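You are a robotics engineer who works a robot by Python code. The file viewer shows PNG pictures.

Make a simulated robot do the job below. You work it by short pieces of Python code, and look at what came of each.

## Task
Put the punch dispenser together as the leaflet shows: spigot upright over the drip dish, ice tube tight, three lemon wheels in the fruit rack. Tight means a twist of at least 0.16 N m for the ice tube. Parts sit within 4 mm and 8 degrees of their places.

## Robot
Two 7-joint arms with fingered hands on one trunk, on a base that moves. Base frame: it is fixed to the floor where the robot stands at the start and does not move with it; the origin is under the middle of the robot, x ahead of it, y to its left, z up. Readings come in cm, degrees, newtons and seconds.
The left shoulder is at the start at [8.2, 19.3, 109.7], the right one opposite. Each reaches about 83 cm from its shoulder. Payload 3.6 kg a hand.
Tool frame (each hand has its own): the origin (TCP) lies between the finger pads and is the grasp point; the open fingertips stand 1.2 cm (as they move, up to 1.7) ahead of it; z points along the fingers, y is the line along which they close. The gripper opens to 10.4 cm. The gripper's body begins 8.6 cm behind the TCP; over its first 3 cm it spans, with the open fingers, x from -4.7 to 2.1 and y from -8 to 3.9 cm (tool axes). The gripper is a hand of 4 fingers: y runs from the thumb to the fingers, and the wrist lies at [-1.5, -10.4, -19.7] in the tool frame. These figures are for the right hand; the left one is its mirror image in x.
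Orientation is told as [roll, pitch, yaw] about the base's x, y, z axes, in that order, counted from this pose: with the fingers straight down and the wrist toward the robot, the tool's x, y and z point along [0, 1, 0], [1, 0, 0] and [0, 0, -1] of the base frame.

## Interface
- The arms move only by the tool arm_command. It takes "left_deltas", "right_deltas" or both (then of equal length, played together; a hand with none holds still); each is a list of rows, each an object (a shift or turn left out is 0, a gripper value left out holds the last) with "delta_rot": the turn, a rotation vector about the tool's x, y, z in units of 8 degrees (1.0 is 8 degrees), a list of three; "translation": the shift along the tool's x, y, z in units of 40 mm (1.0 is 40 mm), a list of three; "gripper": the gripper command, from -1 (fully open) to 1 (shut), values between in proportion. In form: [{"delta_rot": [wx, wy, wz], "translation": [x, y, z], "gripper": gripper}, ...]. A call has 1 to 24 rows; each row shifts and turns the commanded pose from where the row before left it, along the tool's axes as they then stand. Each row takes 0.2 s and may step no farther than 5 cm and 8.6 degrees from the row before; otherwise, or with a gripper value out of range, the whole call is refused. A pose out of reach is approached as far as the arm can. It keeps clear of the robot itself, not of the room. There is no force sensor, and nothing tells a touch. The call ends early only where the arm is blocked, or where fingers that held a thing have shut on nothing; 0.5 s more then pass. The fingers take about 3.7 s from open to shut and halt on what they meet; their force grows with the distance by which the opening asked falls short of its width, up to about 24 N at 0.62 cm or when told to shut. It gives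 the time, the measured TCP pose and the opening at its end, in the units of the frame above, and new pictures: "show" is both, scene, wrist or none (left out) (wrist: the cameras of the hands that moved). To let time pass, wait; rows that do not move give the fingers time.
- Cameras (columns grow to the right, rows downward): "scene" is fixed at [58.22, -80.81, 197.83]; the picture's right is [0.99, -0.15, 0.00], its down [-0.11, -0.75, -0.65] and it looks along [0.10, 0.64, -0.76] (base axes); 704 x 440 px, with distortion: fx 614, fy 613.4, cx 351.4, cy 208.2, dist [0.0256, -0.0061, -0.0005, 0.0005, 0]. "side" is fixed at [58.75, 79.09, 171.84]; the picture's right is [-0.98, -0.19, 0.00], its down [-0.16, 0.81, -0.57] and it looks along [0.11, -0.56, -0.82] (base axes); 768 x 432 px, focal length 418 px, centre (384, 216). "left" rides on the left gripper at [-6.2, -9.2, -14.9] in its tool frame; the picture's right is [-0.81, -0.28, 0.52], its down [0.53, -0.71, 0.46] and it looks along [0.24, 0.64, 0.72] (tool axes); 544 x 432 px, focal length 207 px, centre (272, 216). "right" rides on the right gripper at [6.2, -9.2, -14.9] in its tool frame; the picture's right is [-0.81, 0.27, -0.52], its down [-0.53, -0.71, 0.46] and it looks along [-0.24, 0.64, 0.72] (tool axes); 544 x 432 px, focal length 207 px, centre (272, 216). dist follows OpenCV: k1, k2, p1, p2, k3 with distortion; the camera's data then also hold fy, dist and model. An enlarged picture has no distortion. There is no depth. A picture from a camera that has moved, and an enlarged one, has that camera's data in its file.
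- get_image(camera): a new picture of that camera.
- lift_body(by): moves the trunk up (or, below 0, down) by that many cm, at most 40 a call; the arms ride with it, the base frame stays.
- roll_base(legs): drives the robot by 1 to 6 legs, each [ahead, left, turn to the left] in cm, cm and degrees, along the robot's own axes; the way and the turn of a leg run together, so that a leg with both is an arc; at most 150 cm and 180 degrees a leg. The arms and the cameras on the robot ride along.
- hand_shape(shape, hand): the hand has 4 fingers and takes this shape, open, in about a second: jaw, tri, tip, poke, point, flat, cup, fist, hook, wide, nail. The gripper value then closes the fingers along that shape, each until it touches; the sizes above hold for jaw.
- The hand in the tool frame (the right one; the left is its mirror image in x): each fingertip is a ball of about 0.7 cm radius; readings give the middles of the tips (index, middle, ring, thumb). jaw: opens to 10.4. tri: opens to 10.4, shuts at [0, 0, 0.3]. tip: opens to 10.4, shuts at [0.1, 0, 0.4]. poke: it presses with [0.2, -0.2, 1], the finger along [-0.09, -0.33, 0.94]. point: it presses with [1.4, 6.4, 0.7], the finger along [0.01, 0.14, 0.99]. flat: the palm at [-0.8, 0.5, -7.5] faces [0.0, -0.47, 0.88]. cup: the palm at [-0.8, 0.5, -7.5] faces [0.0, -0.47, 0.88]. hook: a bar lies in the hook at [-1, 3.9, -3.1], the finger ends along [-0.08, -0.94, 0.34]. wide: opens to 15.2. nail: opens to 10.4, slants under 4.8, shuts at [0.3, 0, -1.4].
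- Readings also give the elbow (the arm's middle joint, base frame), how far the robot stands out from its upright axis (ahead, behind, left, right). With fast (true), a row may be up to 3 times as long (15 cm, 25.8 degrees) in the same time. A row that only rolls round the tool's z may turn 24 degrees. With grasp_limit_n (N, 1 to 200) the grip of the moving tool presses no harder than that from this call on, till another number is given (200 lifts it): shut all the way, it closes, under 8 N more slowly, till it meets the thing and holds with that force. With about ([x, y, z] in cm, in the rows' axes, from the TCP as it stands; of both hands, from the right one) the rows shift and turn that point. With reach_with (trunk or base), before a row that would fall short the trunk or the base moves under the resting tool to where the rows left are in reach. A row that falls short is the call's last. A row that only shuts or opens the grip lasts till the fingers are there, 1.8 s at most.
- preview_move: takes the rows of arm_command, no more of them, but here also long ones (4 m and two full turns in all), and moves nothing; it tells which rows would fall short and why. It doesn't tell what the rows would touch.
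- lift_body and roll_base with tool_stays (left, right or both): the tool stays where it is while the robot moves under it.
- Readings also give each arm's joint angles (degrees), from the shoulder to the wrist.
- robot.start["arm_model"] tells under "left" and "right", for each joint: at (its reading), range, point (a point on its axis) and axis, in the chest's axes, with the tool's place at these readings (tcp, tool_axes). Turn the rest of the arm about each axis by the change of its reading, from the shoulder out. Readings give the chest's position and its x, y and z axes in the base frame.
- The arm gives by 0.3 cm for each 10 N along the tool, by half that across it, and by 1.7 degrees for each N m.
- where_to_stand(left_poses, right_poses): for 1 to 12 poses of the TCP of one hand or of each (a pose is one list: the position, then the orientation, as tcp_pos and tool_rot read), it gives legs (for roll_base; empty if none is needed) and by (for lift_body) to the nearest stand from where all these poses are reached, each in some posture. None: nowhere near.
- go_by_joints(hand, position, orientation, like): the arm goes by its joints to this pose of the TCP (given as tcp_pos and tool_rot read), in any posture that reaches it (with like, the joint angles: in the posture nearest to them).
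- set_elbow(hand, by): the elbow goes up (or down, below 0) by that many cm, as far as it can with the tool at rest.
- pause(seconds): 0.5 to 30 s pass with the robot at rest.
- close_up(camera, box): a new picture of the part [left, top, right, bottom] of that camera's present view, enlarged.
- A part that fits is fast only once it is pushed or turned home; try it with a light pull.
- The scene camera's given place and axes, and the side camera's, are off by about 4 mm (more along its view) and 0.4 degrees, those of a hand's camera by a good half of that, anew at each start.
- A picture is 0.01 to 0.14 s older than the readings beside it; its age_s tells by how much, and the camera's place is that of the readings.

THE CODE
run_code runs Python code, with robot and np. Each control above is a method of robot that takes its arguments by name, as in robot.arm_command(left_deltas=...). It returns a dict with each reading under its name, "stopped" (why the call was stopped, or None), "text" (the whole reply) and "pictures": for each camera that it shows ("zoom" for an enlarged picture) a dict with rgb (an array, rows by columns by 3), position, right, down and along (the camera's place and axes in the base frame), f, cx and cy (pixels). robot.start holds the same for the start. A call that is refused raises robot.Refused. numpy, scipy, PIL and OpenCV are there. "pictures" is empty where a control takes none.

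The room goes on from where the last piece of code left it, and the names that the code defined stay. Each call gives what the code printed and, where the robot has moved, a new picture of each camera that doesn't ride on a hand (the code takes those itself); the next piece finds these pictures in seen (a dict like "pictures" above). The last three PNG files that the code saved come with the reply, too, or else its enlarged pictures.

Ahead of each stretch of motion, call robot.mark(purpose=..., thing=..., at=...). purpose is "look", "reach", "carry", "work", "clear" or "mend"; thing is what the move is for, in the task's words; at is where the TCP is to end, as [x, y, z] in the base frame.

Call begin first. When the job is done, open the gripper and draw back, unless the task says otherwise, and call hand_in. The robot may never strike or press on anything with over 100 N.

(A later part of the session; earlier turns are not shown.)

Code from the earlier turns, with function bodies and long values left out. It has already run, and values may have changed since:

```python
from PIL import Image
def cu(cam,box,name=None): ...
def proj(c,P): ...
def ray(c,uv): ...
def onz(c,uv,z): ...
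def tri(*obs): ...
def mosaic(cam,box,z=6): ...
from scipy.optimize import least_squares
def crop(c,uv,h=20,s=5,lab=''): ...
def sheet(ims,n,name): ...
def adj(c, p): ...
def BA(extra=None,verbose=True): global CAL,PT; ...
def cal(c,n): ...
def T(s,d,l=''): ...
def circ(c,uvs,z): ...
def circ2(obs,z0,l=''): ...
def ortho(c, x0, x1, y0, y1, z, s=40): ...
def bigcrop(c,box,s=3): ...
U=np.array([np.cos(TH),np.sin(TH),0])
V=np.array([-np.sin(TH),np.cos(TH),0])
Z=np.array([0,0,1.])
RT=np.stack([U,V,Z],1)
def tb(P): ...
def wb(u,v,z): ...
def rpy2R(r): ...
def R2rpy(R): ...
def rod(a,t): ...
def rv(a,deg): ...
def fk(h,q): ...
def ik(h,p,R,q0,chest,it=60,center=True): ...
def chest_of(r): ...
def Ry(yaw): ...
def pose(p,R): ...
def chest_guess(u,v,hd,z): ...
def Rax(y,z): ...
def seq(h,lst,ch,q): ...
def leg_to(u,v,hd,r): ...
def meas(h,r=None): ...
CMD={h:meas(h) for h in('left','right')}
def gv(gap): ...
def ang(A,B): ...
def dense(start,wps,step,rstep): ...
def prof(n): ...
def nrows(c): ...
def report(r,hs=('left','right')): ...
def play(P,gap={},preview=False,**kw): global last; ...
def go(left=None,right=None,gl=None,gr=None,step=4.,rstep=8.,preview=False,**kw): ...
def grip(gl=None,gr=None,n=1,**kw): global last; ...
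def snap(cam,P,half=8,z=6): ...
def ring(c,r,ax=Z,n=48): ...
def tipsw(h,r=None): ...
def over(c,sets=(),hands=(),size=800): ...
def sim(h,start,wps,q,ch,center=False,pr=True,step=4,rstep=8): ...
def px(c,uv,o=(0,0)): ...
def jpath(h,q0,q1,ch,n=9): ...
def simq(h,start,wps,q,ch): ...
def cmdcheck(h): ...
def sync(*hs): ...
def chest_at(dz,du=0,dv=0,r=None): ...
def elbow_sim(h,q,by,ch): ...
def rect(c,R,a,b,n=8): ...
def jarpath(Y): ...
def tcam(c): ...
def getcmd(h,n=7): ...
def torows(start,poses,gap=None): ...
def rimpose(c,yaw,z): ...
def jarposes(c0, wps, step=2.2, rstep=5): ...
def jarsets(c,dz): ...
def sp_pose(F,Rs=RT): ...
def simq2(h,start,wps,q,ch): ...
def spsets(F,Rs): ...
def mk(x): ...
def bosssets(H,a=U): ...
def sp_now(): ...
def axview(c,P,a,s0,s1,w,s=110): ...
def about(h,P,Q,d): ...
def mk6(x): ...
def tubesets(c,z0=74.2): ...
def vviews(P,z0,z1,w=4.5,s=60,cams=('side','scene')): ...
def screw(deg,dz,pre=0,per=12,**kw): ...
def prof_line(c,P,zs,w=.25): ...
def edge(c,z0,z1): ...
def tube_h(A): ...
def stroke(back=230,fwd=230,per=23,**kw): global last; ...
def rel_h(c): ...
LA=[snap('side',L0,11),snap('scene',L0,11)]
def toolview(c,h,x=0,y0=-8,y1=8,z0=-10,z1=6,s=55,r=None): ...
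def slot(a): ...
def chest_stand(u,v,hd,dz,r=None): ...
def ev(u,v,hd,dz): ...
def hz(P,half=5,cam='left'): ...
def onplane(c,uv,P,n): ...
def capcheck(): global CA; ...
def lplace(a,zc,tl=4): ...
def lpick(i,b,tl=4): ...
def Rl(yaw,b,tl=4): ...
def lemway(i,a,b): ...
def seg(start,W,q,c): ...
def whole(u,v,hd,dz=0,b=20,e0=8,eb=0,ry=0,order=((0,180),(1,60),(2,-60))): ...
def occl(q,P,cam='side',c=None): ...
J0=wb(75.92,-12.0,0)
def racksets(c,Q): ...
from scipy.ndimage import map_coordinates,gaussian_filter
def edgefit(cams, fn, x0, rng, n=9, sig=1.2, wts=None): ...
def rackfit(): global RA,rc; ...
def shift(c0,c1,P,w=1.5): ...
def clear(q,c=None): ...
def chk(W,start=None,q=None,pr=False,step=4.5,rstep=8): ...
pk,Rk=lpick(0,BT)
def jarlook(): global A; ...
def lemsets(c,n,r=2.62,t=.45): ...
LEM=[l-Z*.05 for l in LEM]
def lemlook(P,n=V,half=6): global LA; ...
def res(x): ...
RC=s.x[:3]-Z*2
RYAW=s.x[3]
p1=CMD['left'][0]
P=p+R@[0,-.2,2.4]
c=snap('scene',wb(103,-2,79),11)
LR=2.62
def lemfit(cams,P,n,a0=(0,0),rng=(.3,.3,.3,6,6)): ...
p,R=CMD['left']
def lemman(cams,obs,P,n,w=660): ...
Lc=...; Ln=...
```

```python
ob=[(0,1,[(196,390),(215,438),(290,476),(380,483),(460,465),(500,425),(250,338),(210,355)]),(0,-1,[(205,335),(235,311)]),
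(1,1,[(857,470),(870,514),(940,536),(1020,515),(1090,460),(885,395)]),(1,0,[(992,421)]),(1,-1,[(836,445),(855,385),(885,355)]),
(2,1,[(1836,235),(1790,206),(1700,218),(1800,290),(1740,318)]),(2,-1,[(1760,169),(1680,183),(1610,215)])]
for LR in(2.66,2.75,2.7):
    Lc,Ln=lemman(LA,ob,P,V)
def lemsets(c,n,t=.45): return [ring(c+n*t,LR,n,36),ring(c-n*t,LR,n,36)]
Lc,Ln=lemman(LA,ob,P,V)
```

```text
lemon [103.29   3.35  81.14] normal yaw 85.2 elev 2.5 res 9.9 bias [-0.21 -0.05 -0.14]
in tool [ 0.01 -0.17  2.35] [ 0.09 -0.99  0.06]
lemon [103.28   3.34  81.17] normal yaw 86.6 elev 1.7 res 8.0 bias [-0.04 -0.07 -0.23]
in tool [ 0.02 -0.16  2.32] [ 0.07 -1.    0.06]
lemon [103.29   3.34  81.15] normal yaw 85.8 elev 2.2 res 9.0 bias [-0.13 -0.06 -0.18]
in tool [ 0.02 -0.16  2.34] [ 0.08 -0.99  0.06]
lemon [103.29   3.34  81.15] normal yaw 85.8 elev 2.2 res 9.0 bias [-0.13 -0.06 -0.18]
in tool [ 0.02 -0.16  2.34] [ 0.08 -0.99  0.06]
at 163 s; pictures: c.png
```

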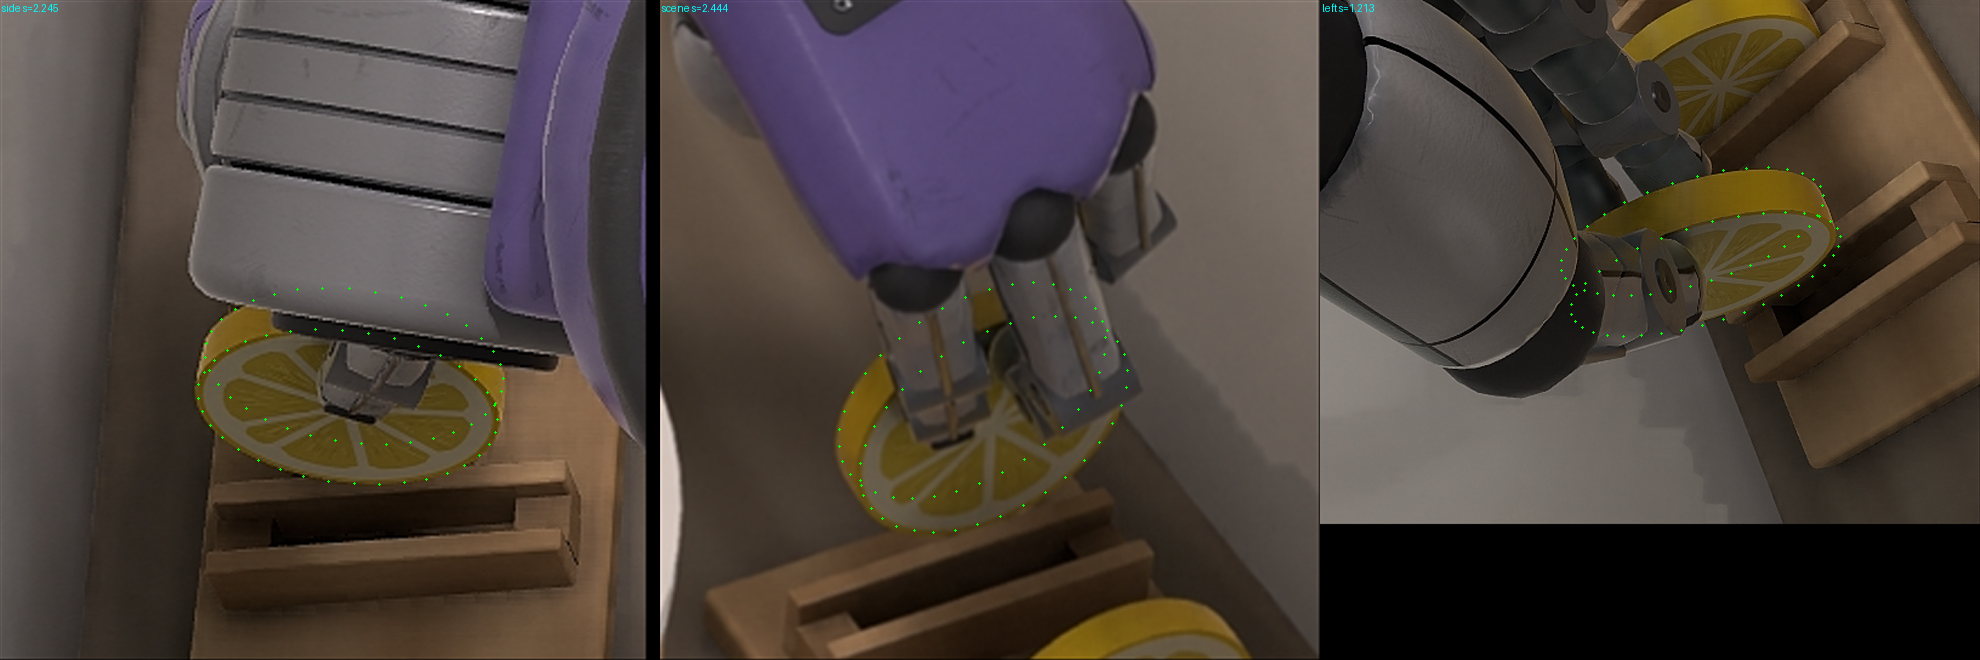

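```python
def sdir(a): return RT@rv(Z,a+RYAW)@[1.,0,0]
def slot(a): return np.r_[RC[:2],0]+5.5*sdir(a)
def hold(Lc,Ln):
    global LT,NT
    p,R=CMD['left'];LT=(Lc-p)@R;NT=Ln@R
def ltarget(a,zc,roll=0):
    Bt=Rax(-NT,[0,0,1]);Bt=np.stack([np.cross(-NT,[0,0,1]),-NT,np.zeros(3)],1);Bt[:,0]/=np.linalg.norm(Bt[:,0]);Bt[:,2]=np.cross(Bt[:,0],Bt[:,1])
    R=rv(sdir(a),roll)@Rax(-sdir(a),-Z)@Bt.T
    return slot(a)+Z*zc-R@LT,R
hold(Lc,Ln)
pt,Rp=ltarget(180,102.1);print(tb(pt),R2rpy(Rp))
W=[(wb(94,3,101),Rl(-65,13)),(wb(83,-2,111.2),Rl(-35,4)),(wb(73.5,-9,110.6),Rl(-12,0)),(pt+Z*2.5,Rp),(pt,Rp)]
q=chk(W,pr=True);print(occl(q,slot(180)+Z*100),occl(q,slot(180)+Z*100,'scene'))
go(left=W+[(pt-Z*2.5,Rp)],preview=True)
```

```text
[ 70.75 -12.03 104.42] [ 0.29  3.53 22.72]
[ 69  49 -66  58 100 -40 -79] e 0.0 m 56 tcp [102.   3.  85.] elb [ 71.  24. 114.] wr [ 95.  12. 105.]
[ 72  56 -69  71  94 -40 -62] e 0.0 m 69 tcp [100.   3.  89.] elb [ 70.  27. 116.] wr [ 94.  12. 109.]
[ 74  62 -70  82  89 -41 -47] e 0.0 m 62 tcp [99.  3. 93.] elb [ 69.  29. 119.] wr [ 92.  12. 112.]
[ 77  66 -70  91  84 -43 -32] e 0.0 m 53 tcp [97.  3. 97.] elb [ 68.  31. 120.] wr [ 90.  12. 116.]
[ 80  70 -70 100  80 -46 -18] e 0.0 m 44 tcp [ 94.   3. 100.] elb [ 67.  33. 122.] wr [ 87.  12. 120.]
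[ 83  73 -69 108  75 -52  -2] e 0.0 m 36 tcp [ 92.   3. 104.] elb [ 67.  34. 123.] wr [ 85.  11. 123.]
[ 86  74 -67 115  71 -59  13] e 0.0 m 29 tcp [ 90.   2. 107.] elb [ 67.  34. 124.] wr [ 82.   9. 126.]
[ 89  73 -65 121  68 -68  27] e 0.0 m 23 tcp [ 87.   0. 110.] elb [ 67.  33. 125.] wr [ 79.   7. 129.]
[ 91  70 -64 127  66 -76  41] e 0.0 m 17 tcp [ 84.  -1. 111.] elb [ 68.  32. 125.] wr [ 76.   5. 131.]
[ 93  66 -65 132  63 -85  56] e 0.0 m 12 tcp [ 81.  -3. 111.] elb [ 70.  31. 125.] wr [ 73.   3. 131.]
[ 94  59 -66 137  61 -95  72] e 0.0 m 7 tcp [ 78.  -6. 111.] elb [ 72.  27. 124.] wr [ 69.  -1. 131.]
[  95   50  -68  139   61 -106   87] e 0.0 m 5 tcp [ 75.  -8. 111.] elb [ 74.  23. 124.] wr [ 66.  -4. 131.]
[  96   42  -70  139   61 -114  100] e 0.0 m 1 tcp [ 73. -10. 110.] elb [ 75.  19. 123.] wr [ 64.  -7. 131.]
[ 101   36  -79  137   62 -115  115] e 0.0 m 0 tcp [ 71. -11. 109.] elb [ 76.  15. 125.] wr [ 62. -10. 129.]
[ 103   32  -86  135   62 -115  125] e 0.0 m 0 tcp [ 71. -12. 107.] elb [ 76.  13. 125.] wr [ 61. -12. 127.]
[ 101   33  -89  135   58 -114  126] e 0.0 m 1 tcp [ 71. -12. 104.] elb [ 76.  13. 124.] wr [ 61. -12. 125.]
16 rows; end [ 101.   33.  -89.  135.   58. -114.  126.] min [  69.   32.  -89.   58.   58. -115.  -79.] max [103.  74. -64. 139. 100. -40. 126.] (np.float64(7.4), 'heel-jar')
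-2.9 12.1
17 rows: every row is in reach
left fingertips at the last pose, as now bent (base frame): [[71.9, 8.3, 101.4], [71.4, 10.0, 101.5], [70.3, 11.2, 108.4], [69.9, 8.4, 101.7]]
at 163 s; pictures: scene, side
```

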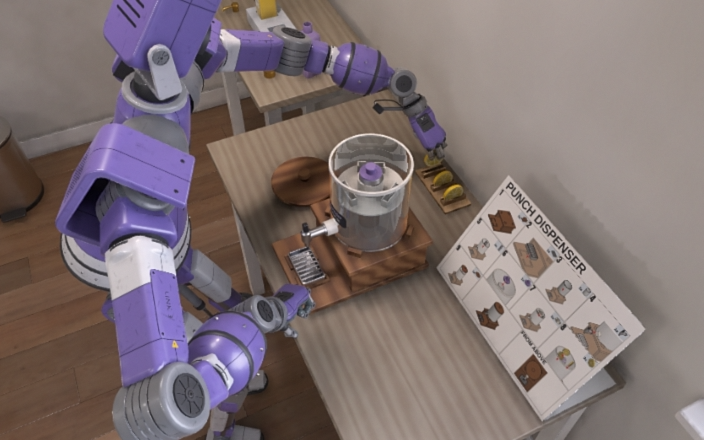

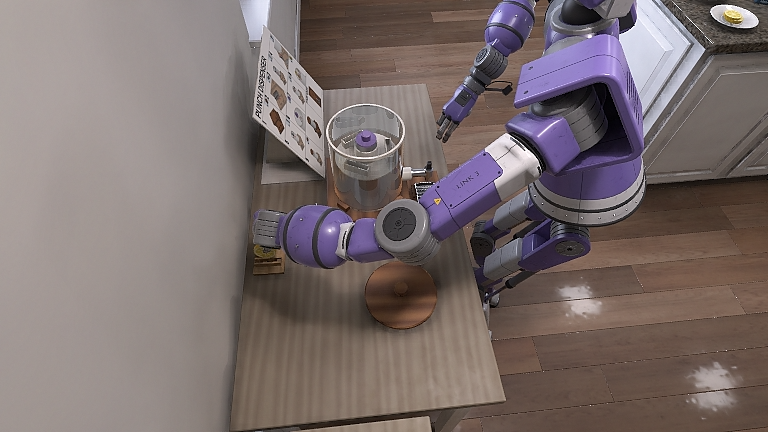

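```python
W=[(wb(94,3,101.5),Rl(-65,13)),(wb(83,-2,111.6),Rl(-35,4)),(wb(73.5,-9,110.6),Rl(-12,0)),(pt+Z*2.5,Rp),(pt,Rp)]
go(left=W,step=4.5)
def slotset(a,z=98.78):
    n=sdir(a);t=np.cross(Z,n);return [slot(a)+Z*z+np.array([n*r+t*s for r in(-.65,.65) for s in np.linspace(-2.8,2.8,9)])]
def lemlook2(a,half=6.5,w=900):
    global LA,Lc,Ln
    p,R=CMD['left'];Lc=p+R@LT;Ln=R@NT
    LA=[snap('side',Lc+Z*.5,half),snap('scene',Lc+Z*.5,half),hz(Lc,5)]
    sheet([over(c,lemsets(Lc,Ln)+slotset(a),size=w) for c in LA[:2]],2,'a.png')
    Image.fromarray(over(LA[2],lemsets(Lc,Ln)+slotset(a),size=w)).save('b.png')
lemlook2(180)
```

```text
t 167.0 stopped None chest [35.4, 4.96, 127.53]
left pos [ 71.43   9.2  104.38] tb [ 71.04 -11.84 104.38] rot [0.3, 3.6, 22.7] gap 0.36 err [ 0.22  0.27 -0.04] [-0.02  0.07 -0.02]
   q [106.9, 33.0, -95.3, 134.9, 60.8, -108.4, 128.2] elb [ 76.34  13.65 126.75] tips [[-0.9, 0.44, 0.48], [0.87, 0.59, 0.27], [2.66, -0.44, -6.59], [0.03, -1.42, 0.27]]
["left joints allow a turn about the tool's z of: [280.0, -50.0]"]
at 167 s; pictures: scene, side, a.png, b.png
```

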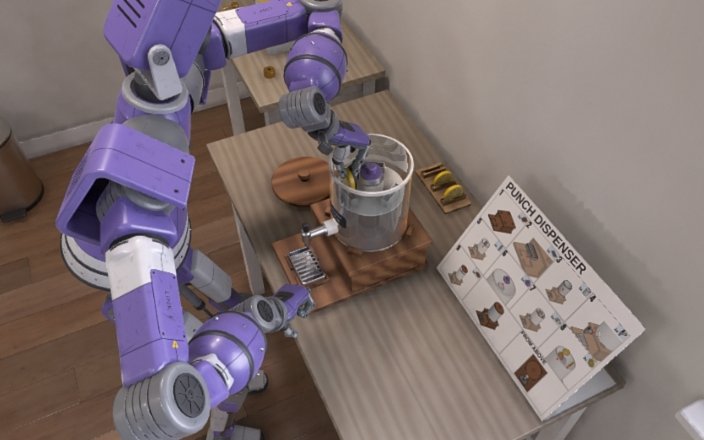

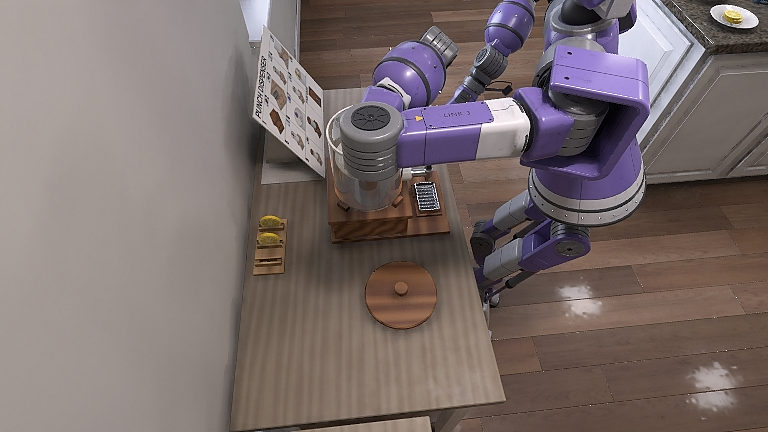

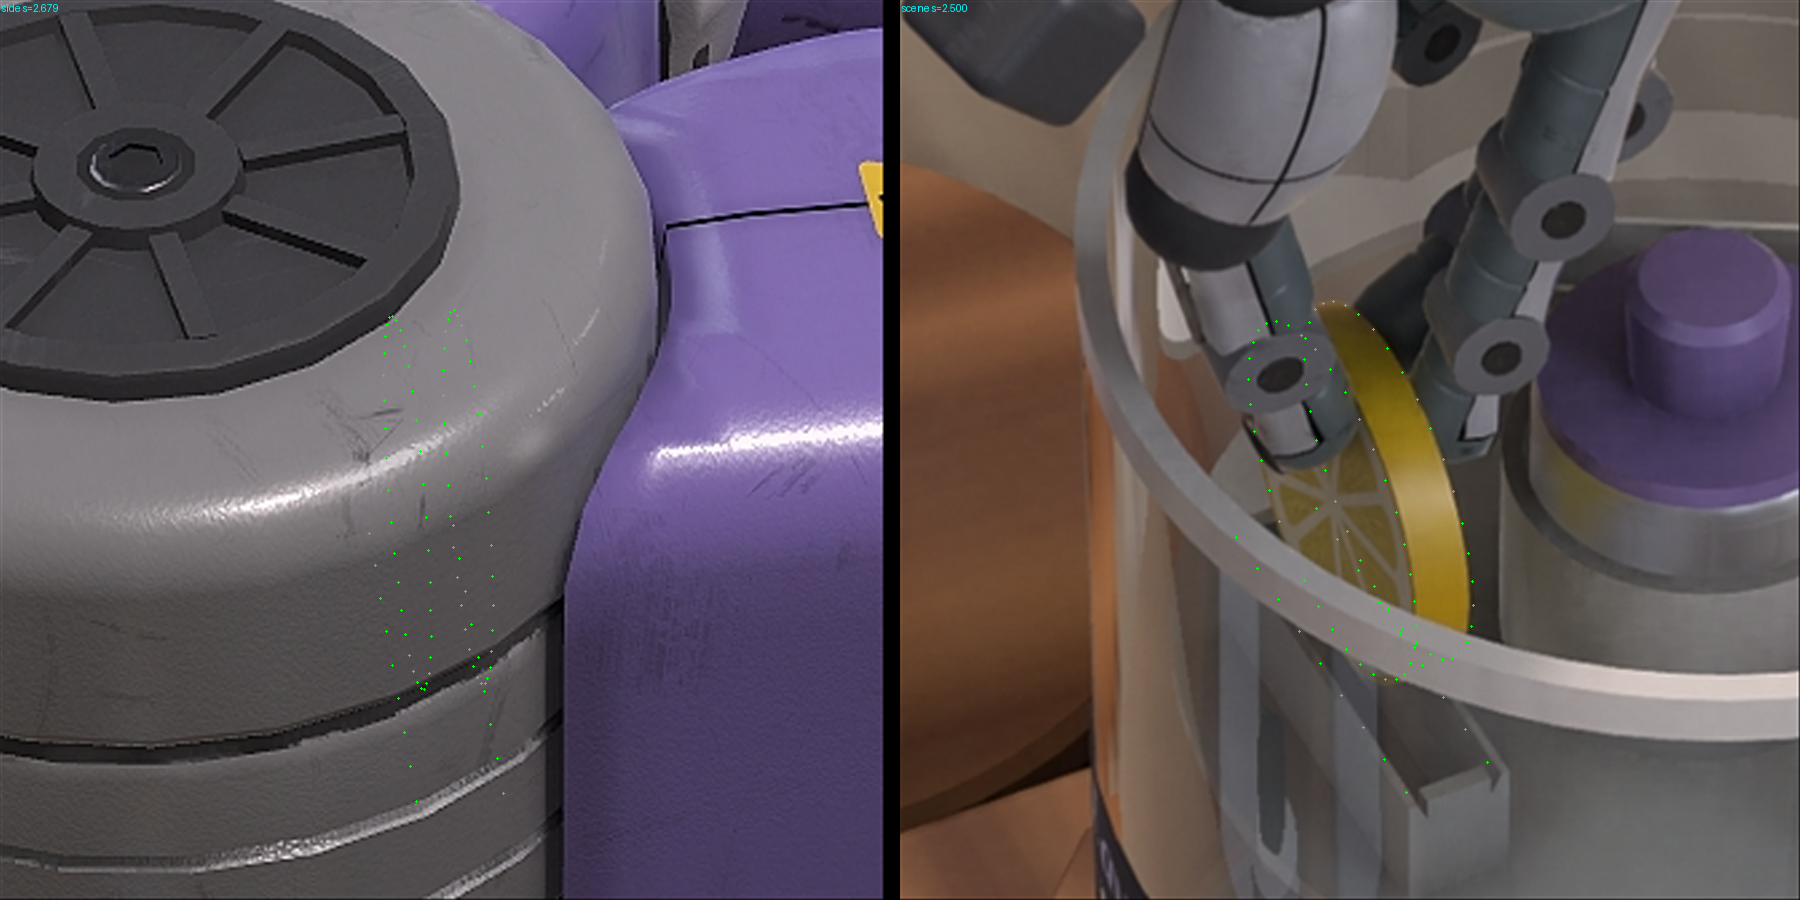

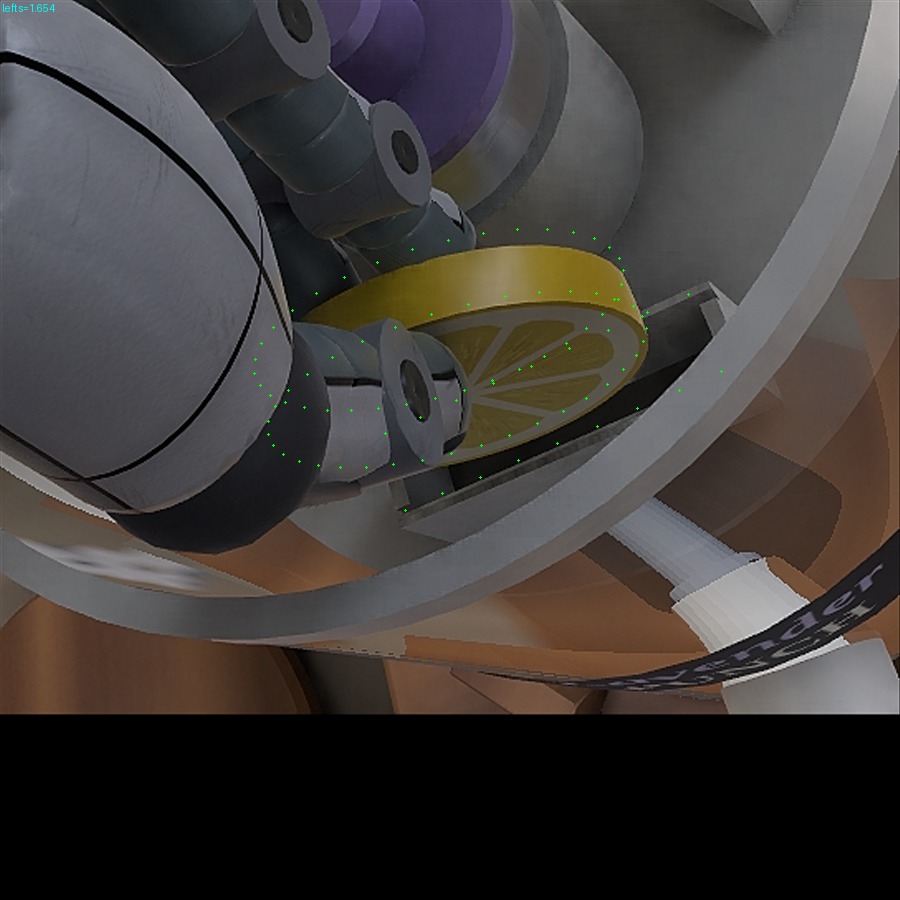

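```python
play({'left':[(pt-Z*d+U*.03,Rp) for d in(.5,1.0,1.5,1.85)]})
lemlook2(180)
sheet([over(LA[1],lemsets(Lc,Ln)+slotset(180)+[ring(J0+Z*105,8.55)],size=900),over(LA[2],lemsets(Lc,Ln)+slotset(180),size=900)],2,'a.png');import os;os.remove('b.png')
```

```text
t 168.2 stopped None chest [35.41, 4.96, 127.52]
left pos [ 71.22   8.85 102.38] tb [ 70.74 -12.11 102.38] rot [0.3, 3.6, 22.6] gap 0.37 err [-0.02 -0.09 -0.19] [-0.02  0.07 -0.12]
   q [111.4, 31.3, -103.7, 134.6, 60.5, -102.4, 132.3] elb [ 76.1   12.88 128.33] tips [[-0.9, 0.44, 0.48], [0.87, 0.59, 0.27], [2.66, -0.44, -6.59], [0.03, -1.42, 0.27]]
["left joints allow a turn about the tool's z of: [290.0, -40.0]"]
at 168 s; pictures: scene, side, a.png
```

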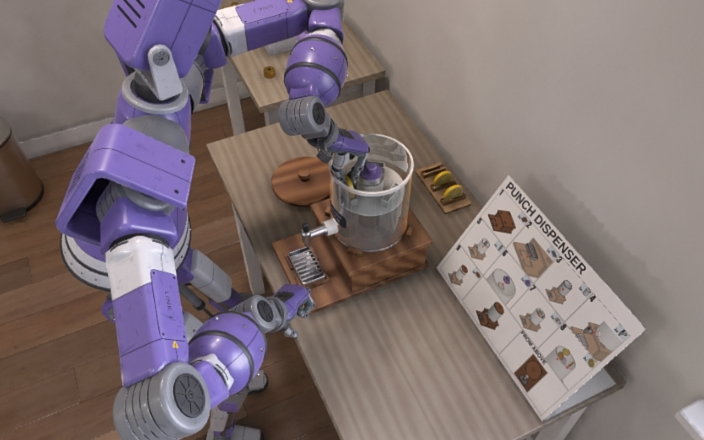

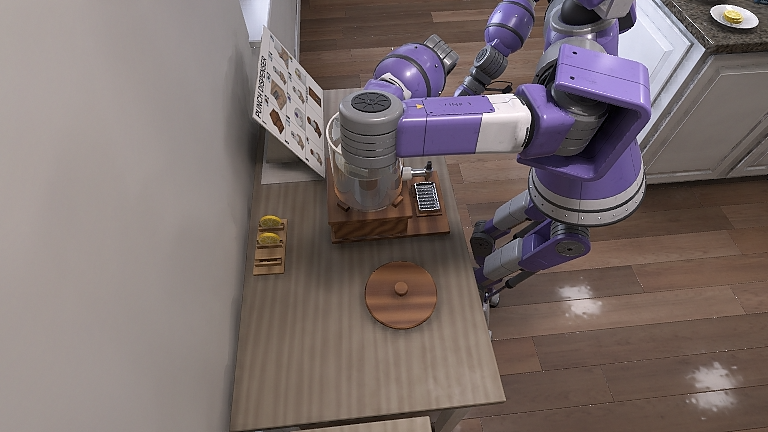

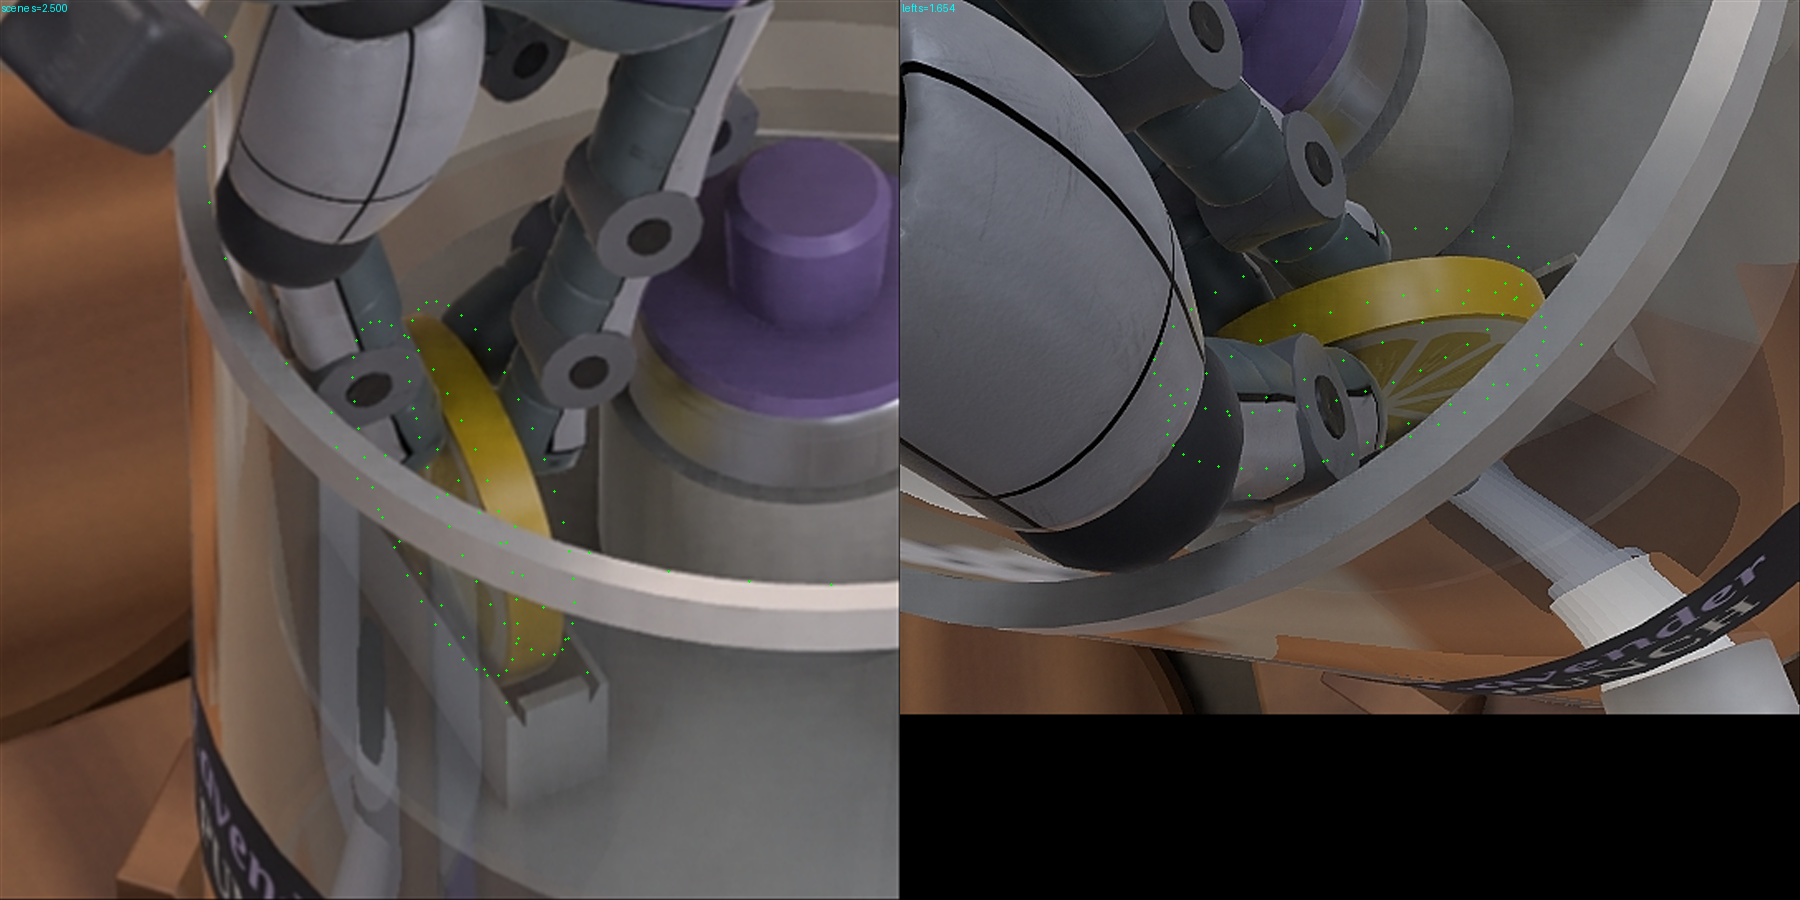

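```python
p1=CMD['left'][0]
robot.mark(purpose='clear',thing='first lemon wheel',at=[float(a) for a in p1+Z*5])
play({'left':[(p1+U*.15+Z*.1,Rp)]*3},{'left':1.6})
def seatlook(a):
    global LA
    P=slot(a)+Z*(96.78+LR)
    LA=[snap('side',P+Z*.5,6.5),snap('scene',P+Z*.5,6.5),hz(P,5)]
    sheet([over(c,lemsets(P,sdir(a))+[ring(J0+Z*105,8.55)],size=660) for c in LA],3,'a.png')
seatlook(180)
```

```text
t 169.3 stopped None chest [35.4, 4.97, 127.54]
left pos [ 71.42   9.03 102.47] tb [ 70.98 -12.   102.47] rot [0.3, 3.6, 22.6] gap 1.68 err [ 0.04  0.05 -0.2 ] [-0.02  0.07 -0.12]
   q [111.5, 31.7, -103.6, 134.5, 60.6, -102.2, 131.9] elb [ 75.84  13.03 128.51] tips [[-0.75, 1.24, 0.4], [0.93, 1.26, 0.31], [2.5, -0.65, -5.96], [-0.01, -1.92, 0.31]]
["left joints allow a turn about the tool's z of: [290.0, -50.0]"]
at 169 s; pictures: scene, side, a.png
```

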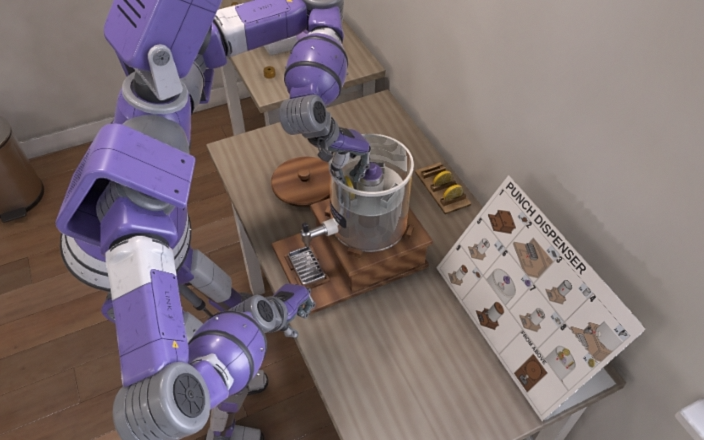

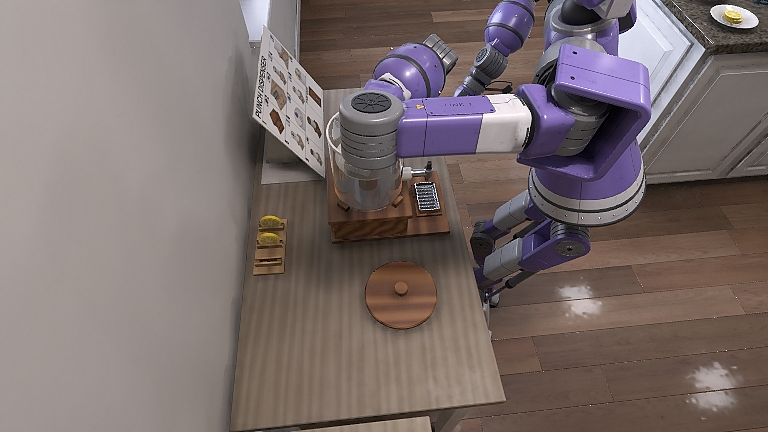

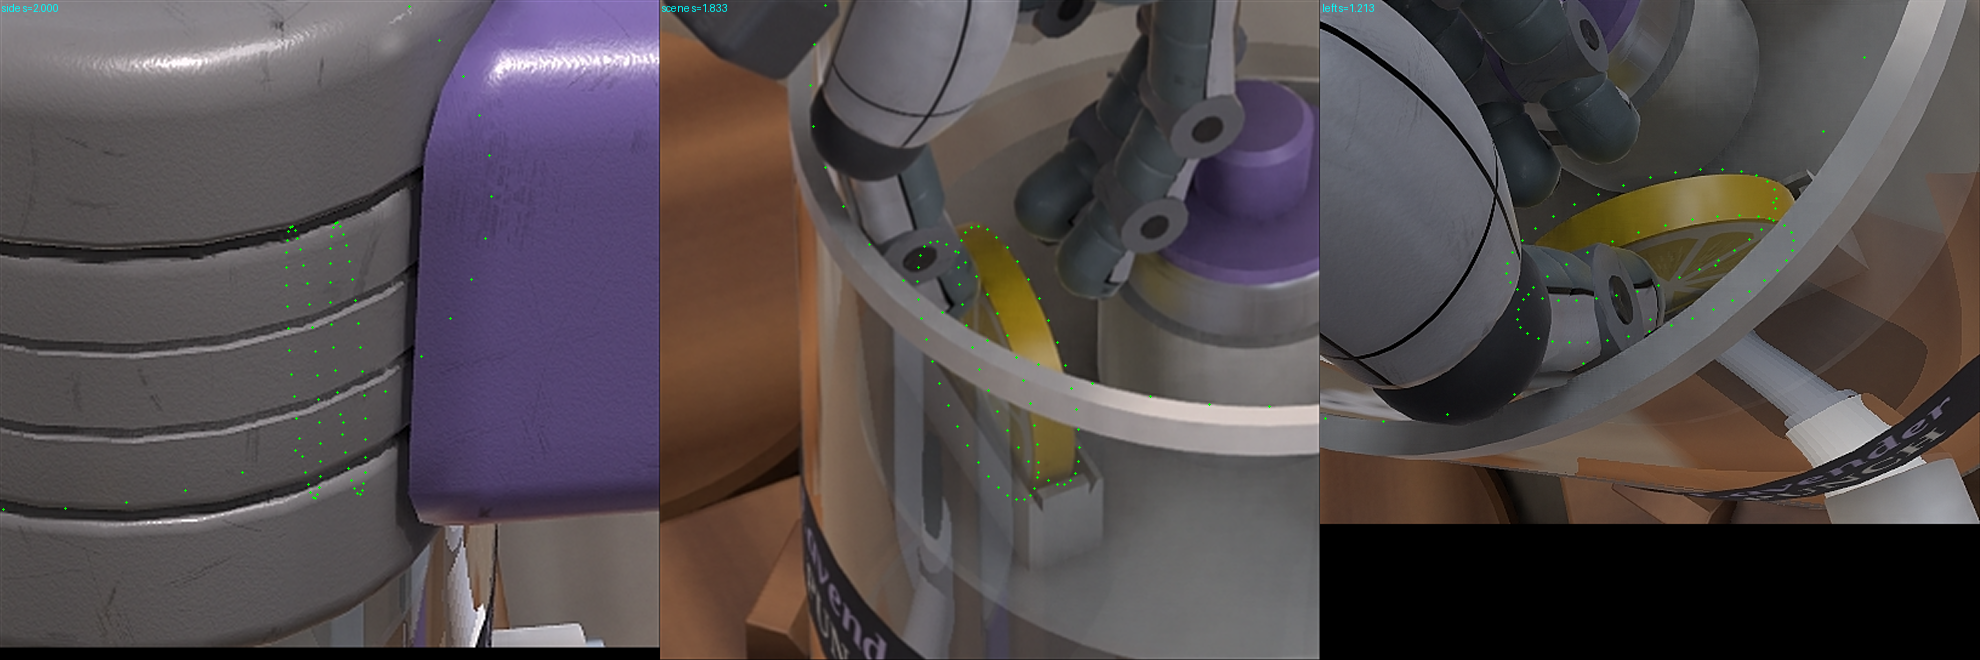

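```python
LA=[snap('side',wb(103.2,-5,78),7),snap('scene',wb(103.2,-5,78),7)]
sheet([over(c,sum([lemsets(l+V*.22,V) for l in LEM[1:]],[]),size=900) for c in LA],2,'a.png')
```

```text
at 169 s; pictures: a.png
```

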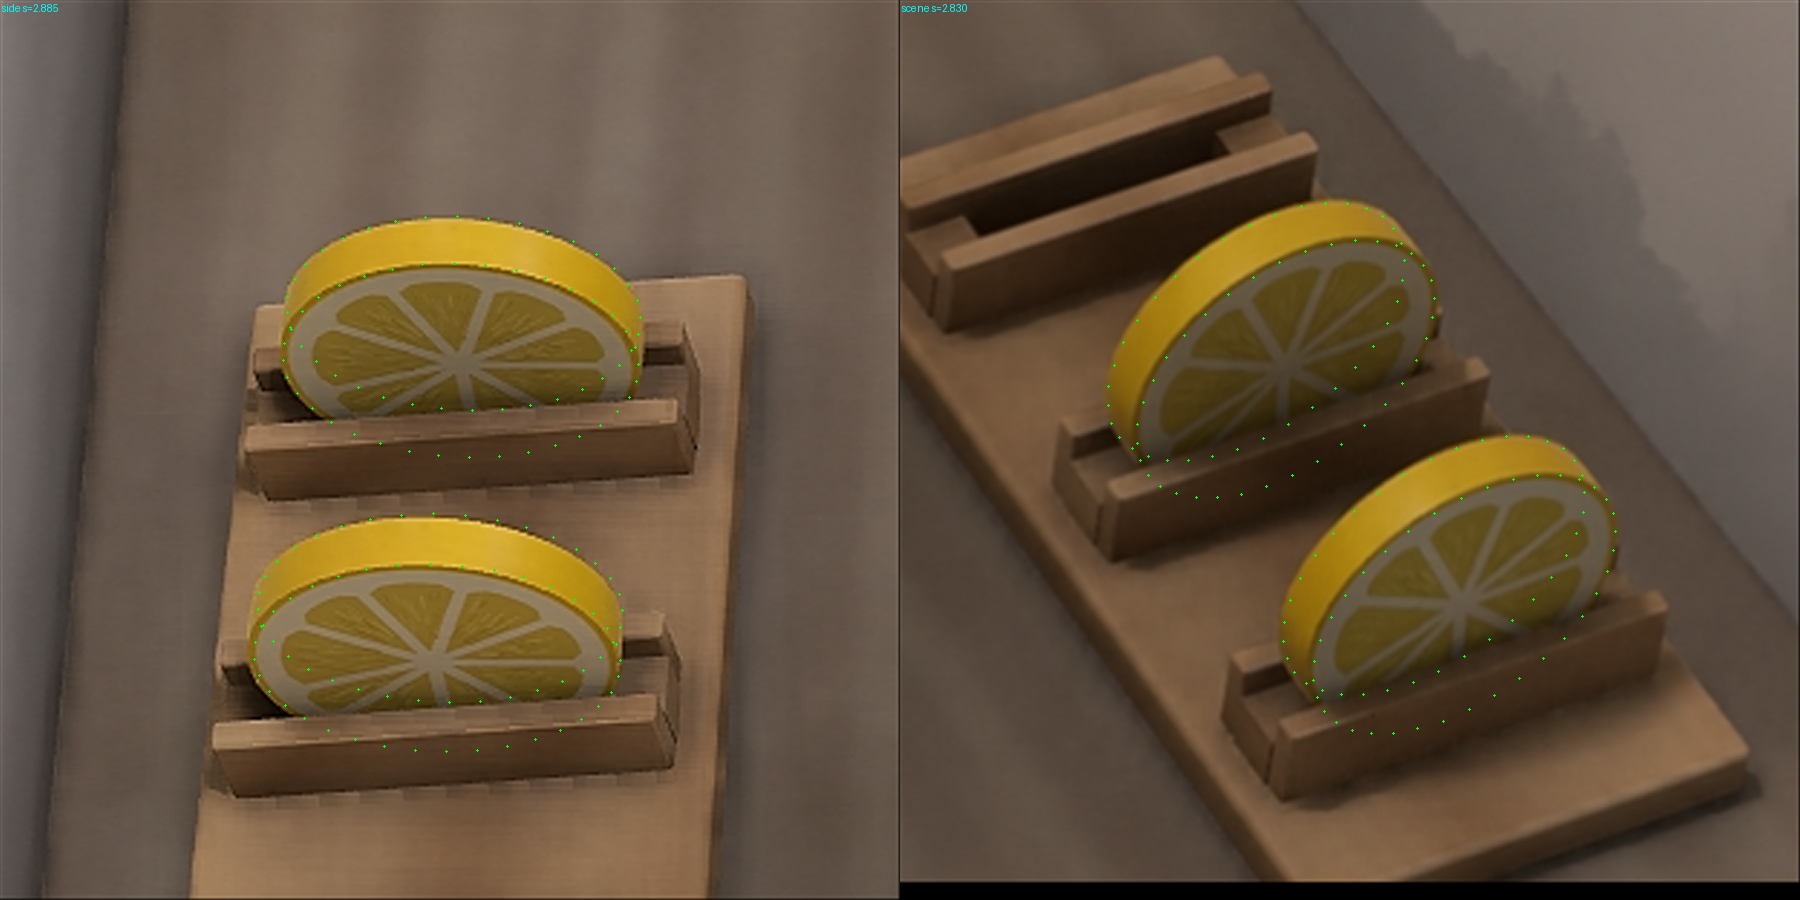

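```python
LEM[1]=LEM[1]+V*.27+U*.02;LEM[2]=LEM[2]+V*.24
def toLem(i,b):
    pk,Rk=lpick(i,b);return pk-V*.15+Z*.05,Rk
for b in(22,16):
    pk,Rk=toLem(1,b);p1=CMD['left'][0]
    W=[(p1+Z*3.5+U*.4,Rp),(wb(75,-10,108.5),Rl(-8,1)),(wb(90,-4,105),Rl(-50,b/2)),(pk-Rk[:,2]*8,Rl(-85,b-1)),(pk-Rk[:,2]*2.3,Rk),(pk,Rk)]
    q=chk(W)
    pt,Rq=ltarget(60,102.1)
    W2=[(pk+Z*3.5,Rk),(wb(95,-2.5,103),Rl(-100,b*.6)),(wb(85,-4.5,111.6),Rl(-110,3)),(pt+Z*5.5+U*.6,Rq),(pt,Rq)]
    q=chk(W2,(pk,Rk),q);print(occl(q,slot(60)+Z*100),occl(q,slot(60)+Z*100,'scene'))
    pk2,Rk2=toLem(2,b+2)
    W3=[(pt+Z*2,Rq),(wb(83,-7,108),Rl(-110,3)),(wb(94,-7,101),Rl(-100,b*.6)),(pk2-Rk2[:,2]*6,Rk2),(pk2,Rk2)]
    q=chk(W3,(pt,Rq),q)
    pt3,Rq3=ltarget(-60,102.1)
    W4=[(pk2+Z*3.5,Rk2),(wb(96,-7,98),Rl(-112,b*.6)),(wb(88,-8,110.5),Rl(-150,3)),(wb(81,-12,111.3),Rl(-195,0)),(pt3+Z*4.5,Rq3),(pt3,Rq3)]
    q=chk(W4,(pk2,Rk2),q);print(occl(q,slot(-60)+Z*100),occl(q,slot(-60)+Z*100,'scene'))
```

```text
16 rows; end [ 77.  36. -89.  40. 124. -32. -95.] min [  77.   32. -114.   40.   56. -103.  -95.] max [119.  65. -89. 136. 124. -21. 131.] (np.float64(5.0), 'cam-jar')
13 rows; end [ 113.   58. -102.  108.  116.  -59.  -50.] min [  80.   39. -102.   47.  112.  -69.  -89.] max [120.  59. -92. 108. 121. -31. -48.] (np.float64(6.9), 'heel-wall')
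-3.0 19.4
11 rows; end [ 78.  30. -90.  40. 117. -28. -87.] min [  78.   30. -105.   40.  103.  -63.  -87.] max [117.  59. -90. 108. 117. -23. -49.] (np.float64(4.9), 'cam-jar')
22 rows; end [ 111.   13. -102.   70.  113. -111. -153.] min [  81.   13. -102.   47.  113. -115. -153.] max [116.  45. -93.  71. 125. -27. -75.] (np.float64(6.3), 'fa-jar')
2.5 10.8
16 rows; end [  78.   27.  -84.   21.  127.  -46. -102.] min [  78.   27. -109.   21.   58. -103. -102.] max [119.  65. -84. 136. 127. -31. 131.] (np.float64(5.6), 'heel-wall')
13 rows; end [110.  59. -98. 108. 115. -60. -50.] min [ 80.  33. -98.  33. 114. -71. -93.] max [117.  59. -88. 108. 125. -43. -48.] (np.float64(5.5), 'heel-wall')
-3.2 19.4
11 rows; end [ 78.  22. -84.  21. 123. -41. -96.] min [ 78.  22. -99.  21. 110. -64. -96.] max [114.  59. -84. 108. 123. -34. -48.] (np.float64(4.6), 'fa-jar')
22 rows; end [ 111.   13. -102.   70.  113. -111. -153.] min [  81.   13. -102.   34.  113. -115. -153.] max [116.  43. -88.  71. 124. -38. -78.] (np.float64(5.9), 'heel-wall')
2.5 10.8
at 169 s; pictures: none, as the robot has not moved
```

```python
b=20;pk,Rk=toLem(1,b)
W=[(p1+Z*3.5+U*.4,Rp),(wb(75,-10,108.5),Rl(-8,1)),(wb(90,-4,105),Rl(-50,b/2)),(pk-Rk[:,2]*8,Rl(-85,b-1)),(pk-Rk[:,2]*2.6,Rk)]
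def go2(W,tail,gl=None,preview=False,step=4.5,**kw):
    f,c=dense(CMD['left'],W,step,8);return play({'left':[f(a) for a in prof(nrows(c))]+tail},{'left':gl},preview,**kw)
tail=[(pk-Rk[:,2]*d,Rk) for d in(1.2,0)]
if go2(W,tail,preview=True):
    robot.mark(purpose='reach',thing='second lemon wheel',at=[float(a) for a in pk])
    go2(W,tail,gl=(2.5,3))
    jarlook();lemlook(LEM[1])
```

```text
17 rows: every row is in reach
left fingertips at the last pose, as now bent (base frame): [[98.5, 26.2, 79.3], [100.0, 26.7, 80.0], [98.9, 27.9, 86.5], [98.2, 29.4, 79.9]]
t 173.1 stopped None chest [35.39, 4.96, 127.55]
left pos [98.87 27.44 80.  ] tb [102.58  -2.31  80.  ] rot [20.1, 3.7, -71.9] gap 2.41 err [ 0.16 -0.09 -0.06] [-0.04 -0.07 -0.07]
   q [76.5, 33.4, -85.3, 35.5, 122.8, -36.5, -95.9] elb [ 73.01  14.98 113.12] tips [[-0.8, 1.83, 0.46], [0.89, 2.03, 0.4], [2.47, -0.69, -5.6], [0.07, -2.04, 0.28]]
["left joints allow a turn about the tool's z of: [10.0, -20.0]"]
at 173 s; pictures: scene, side, a.png, b.png
```

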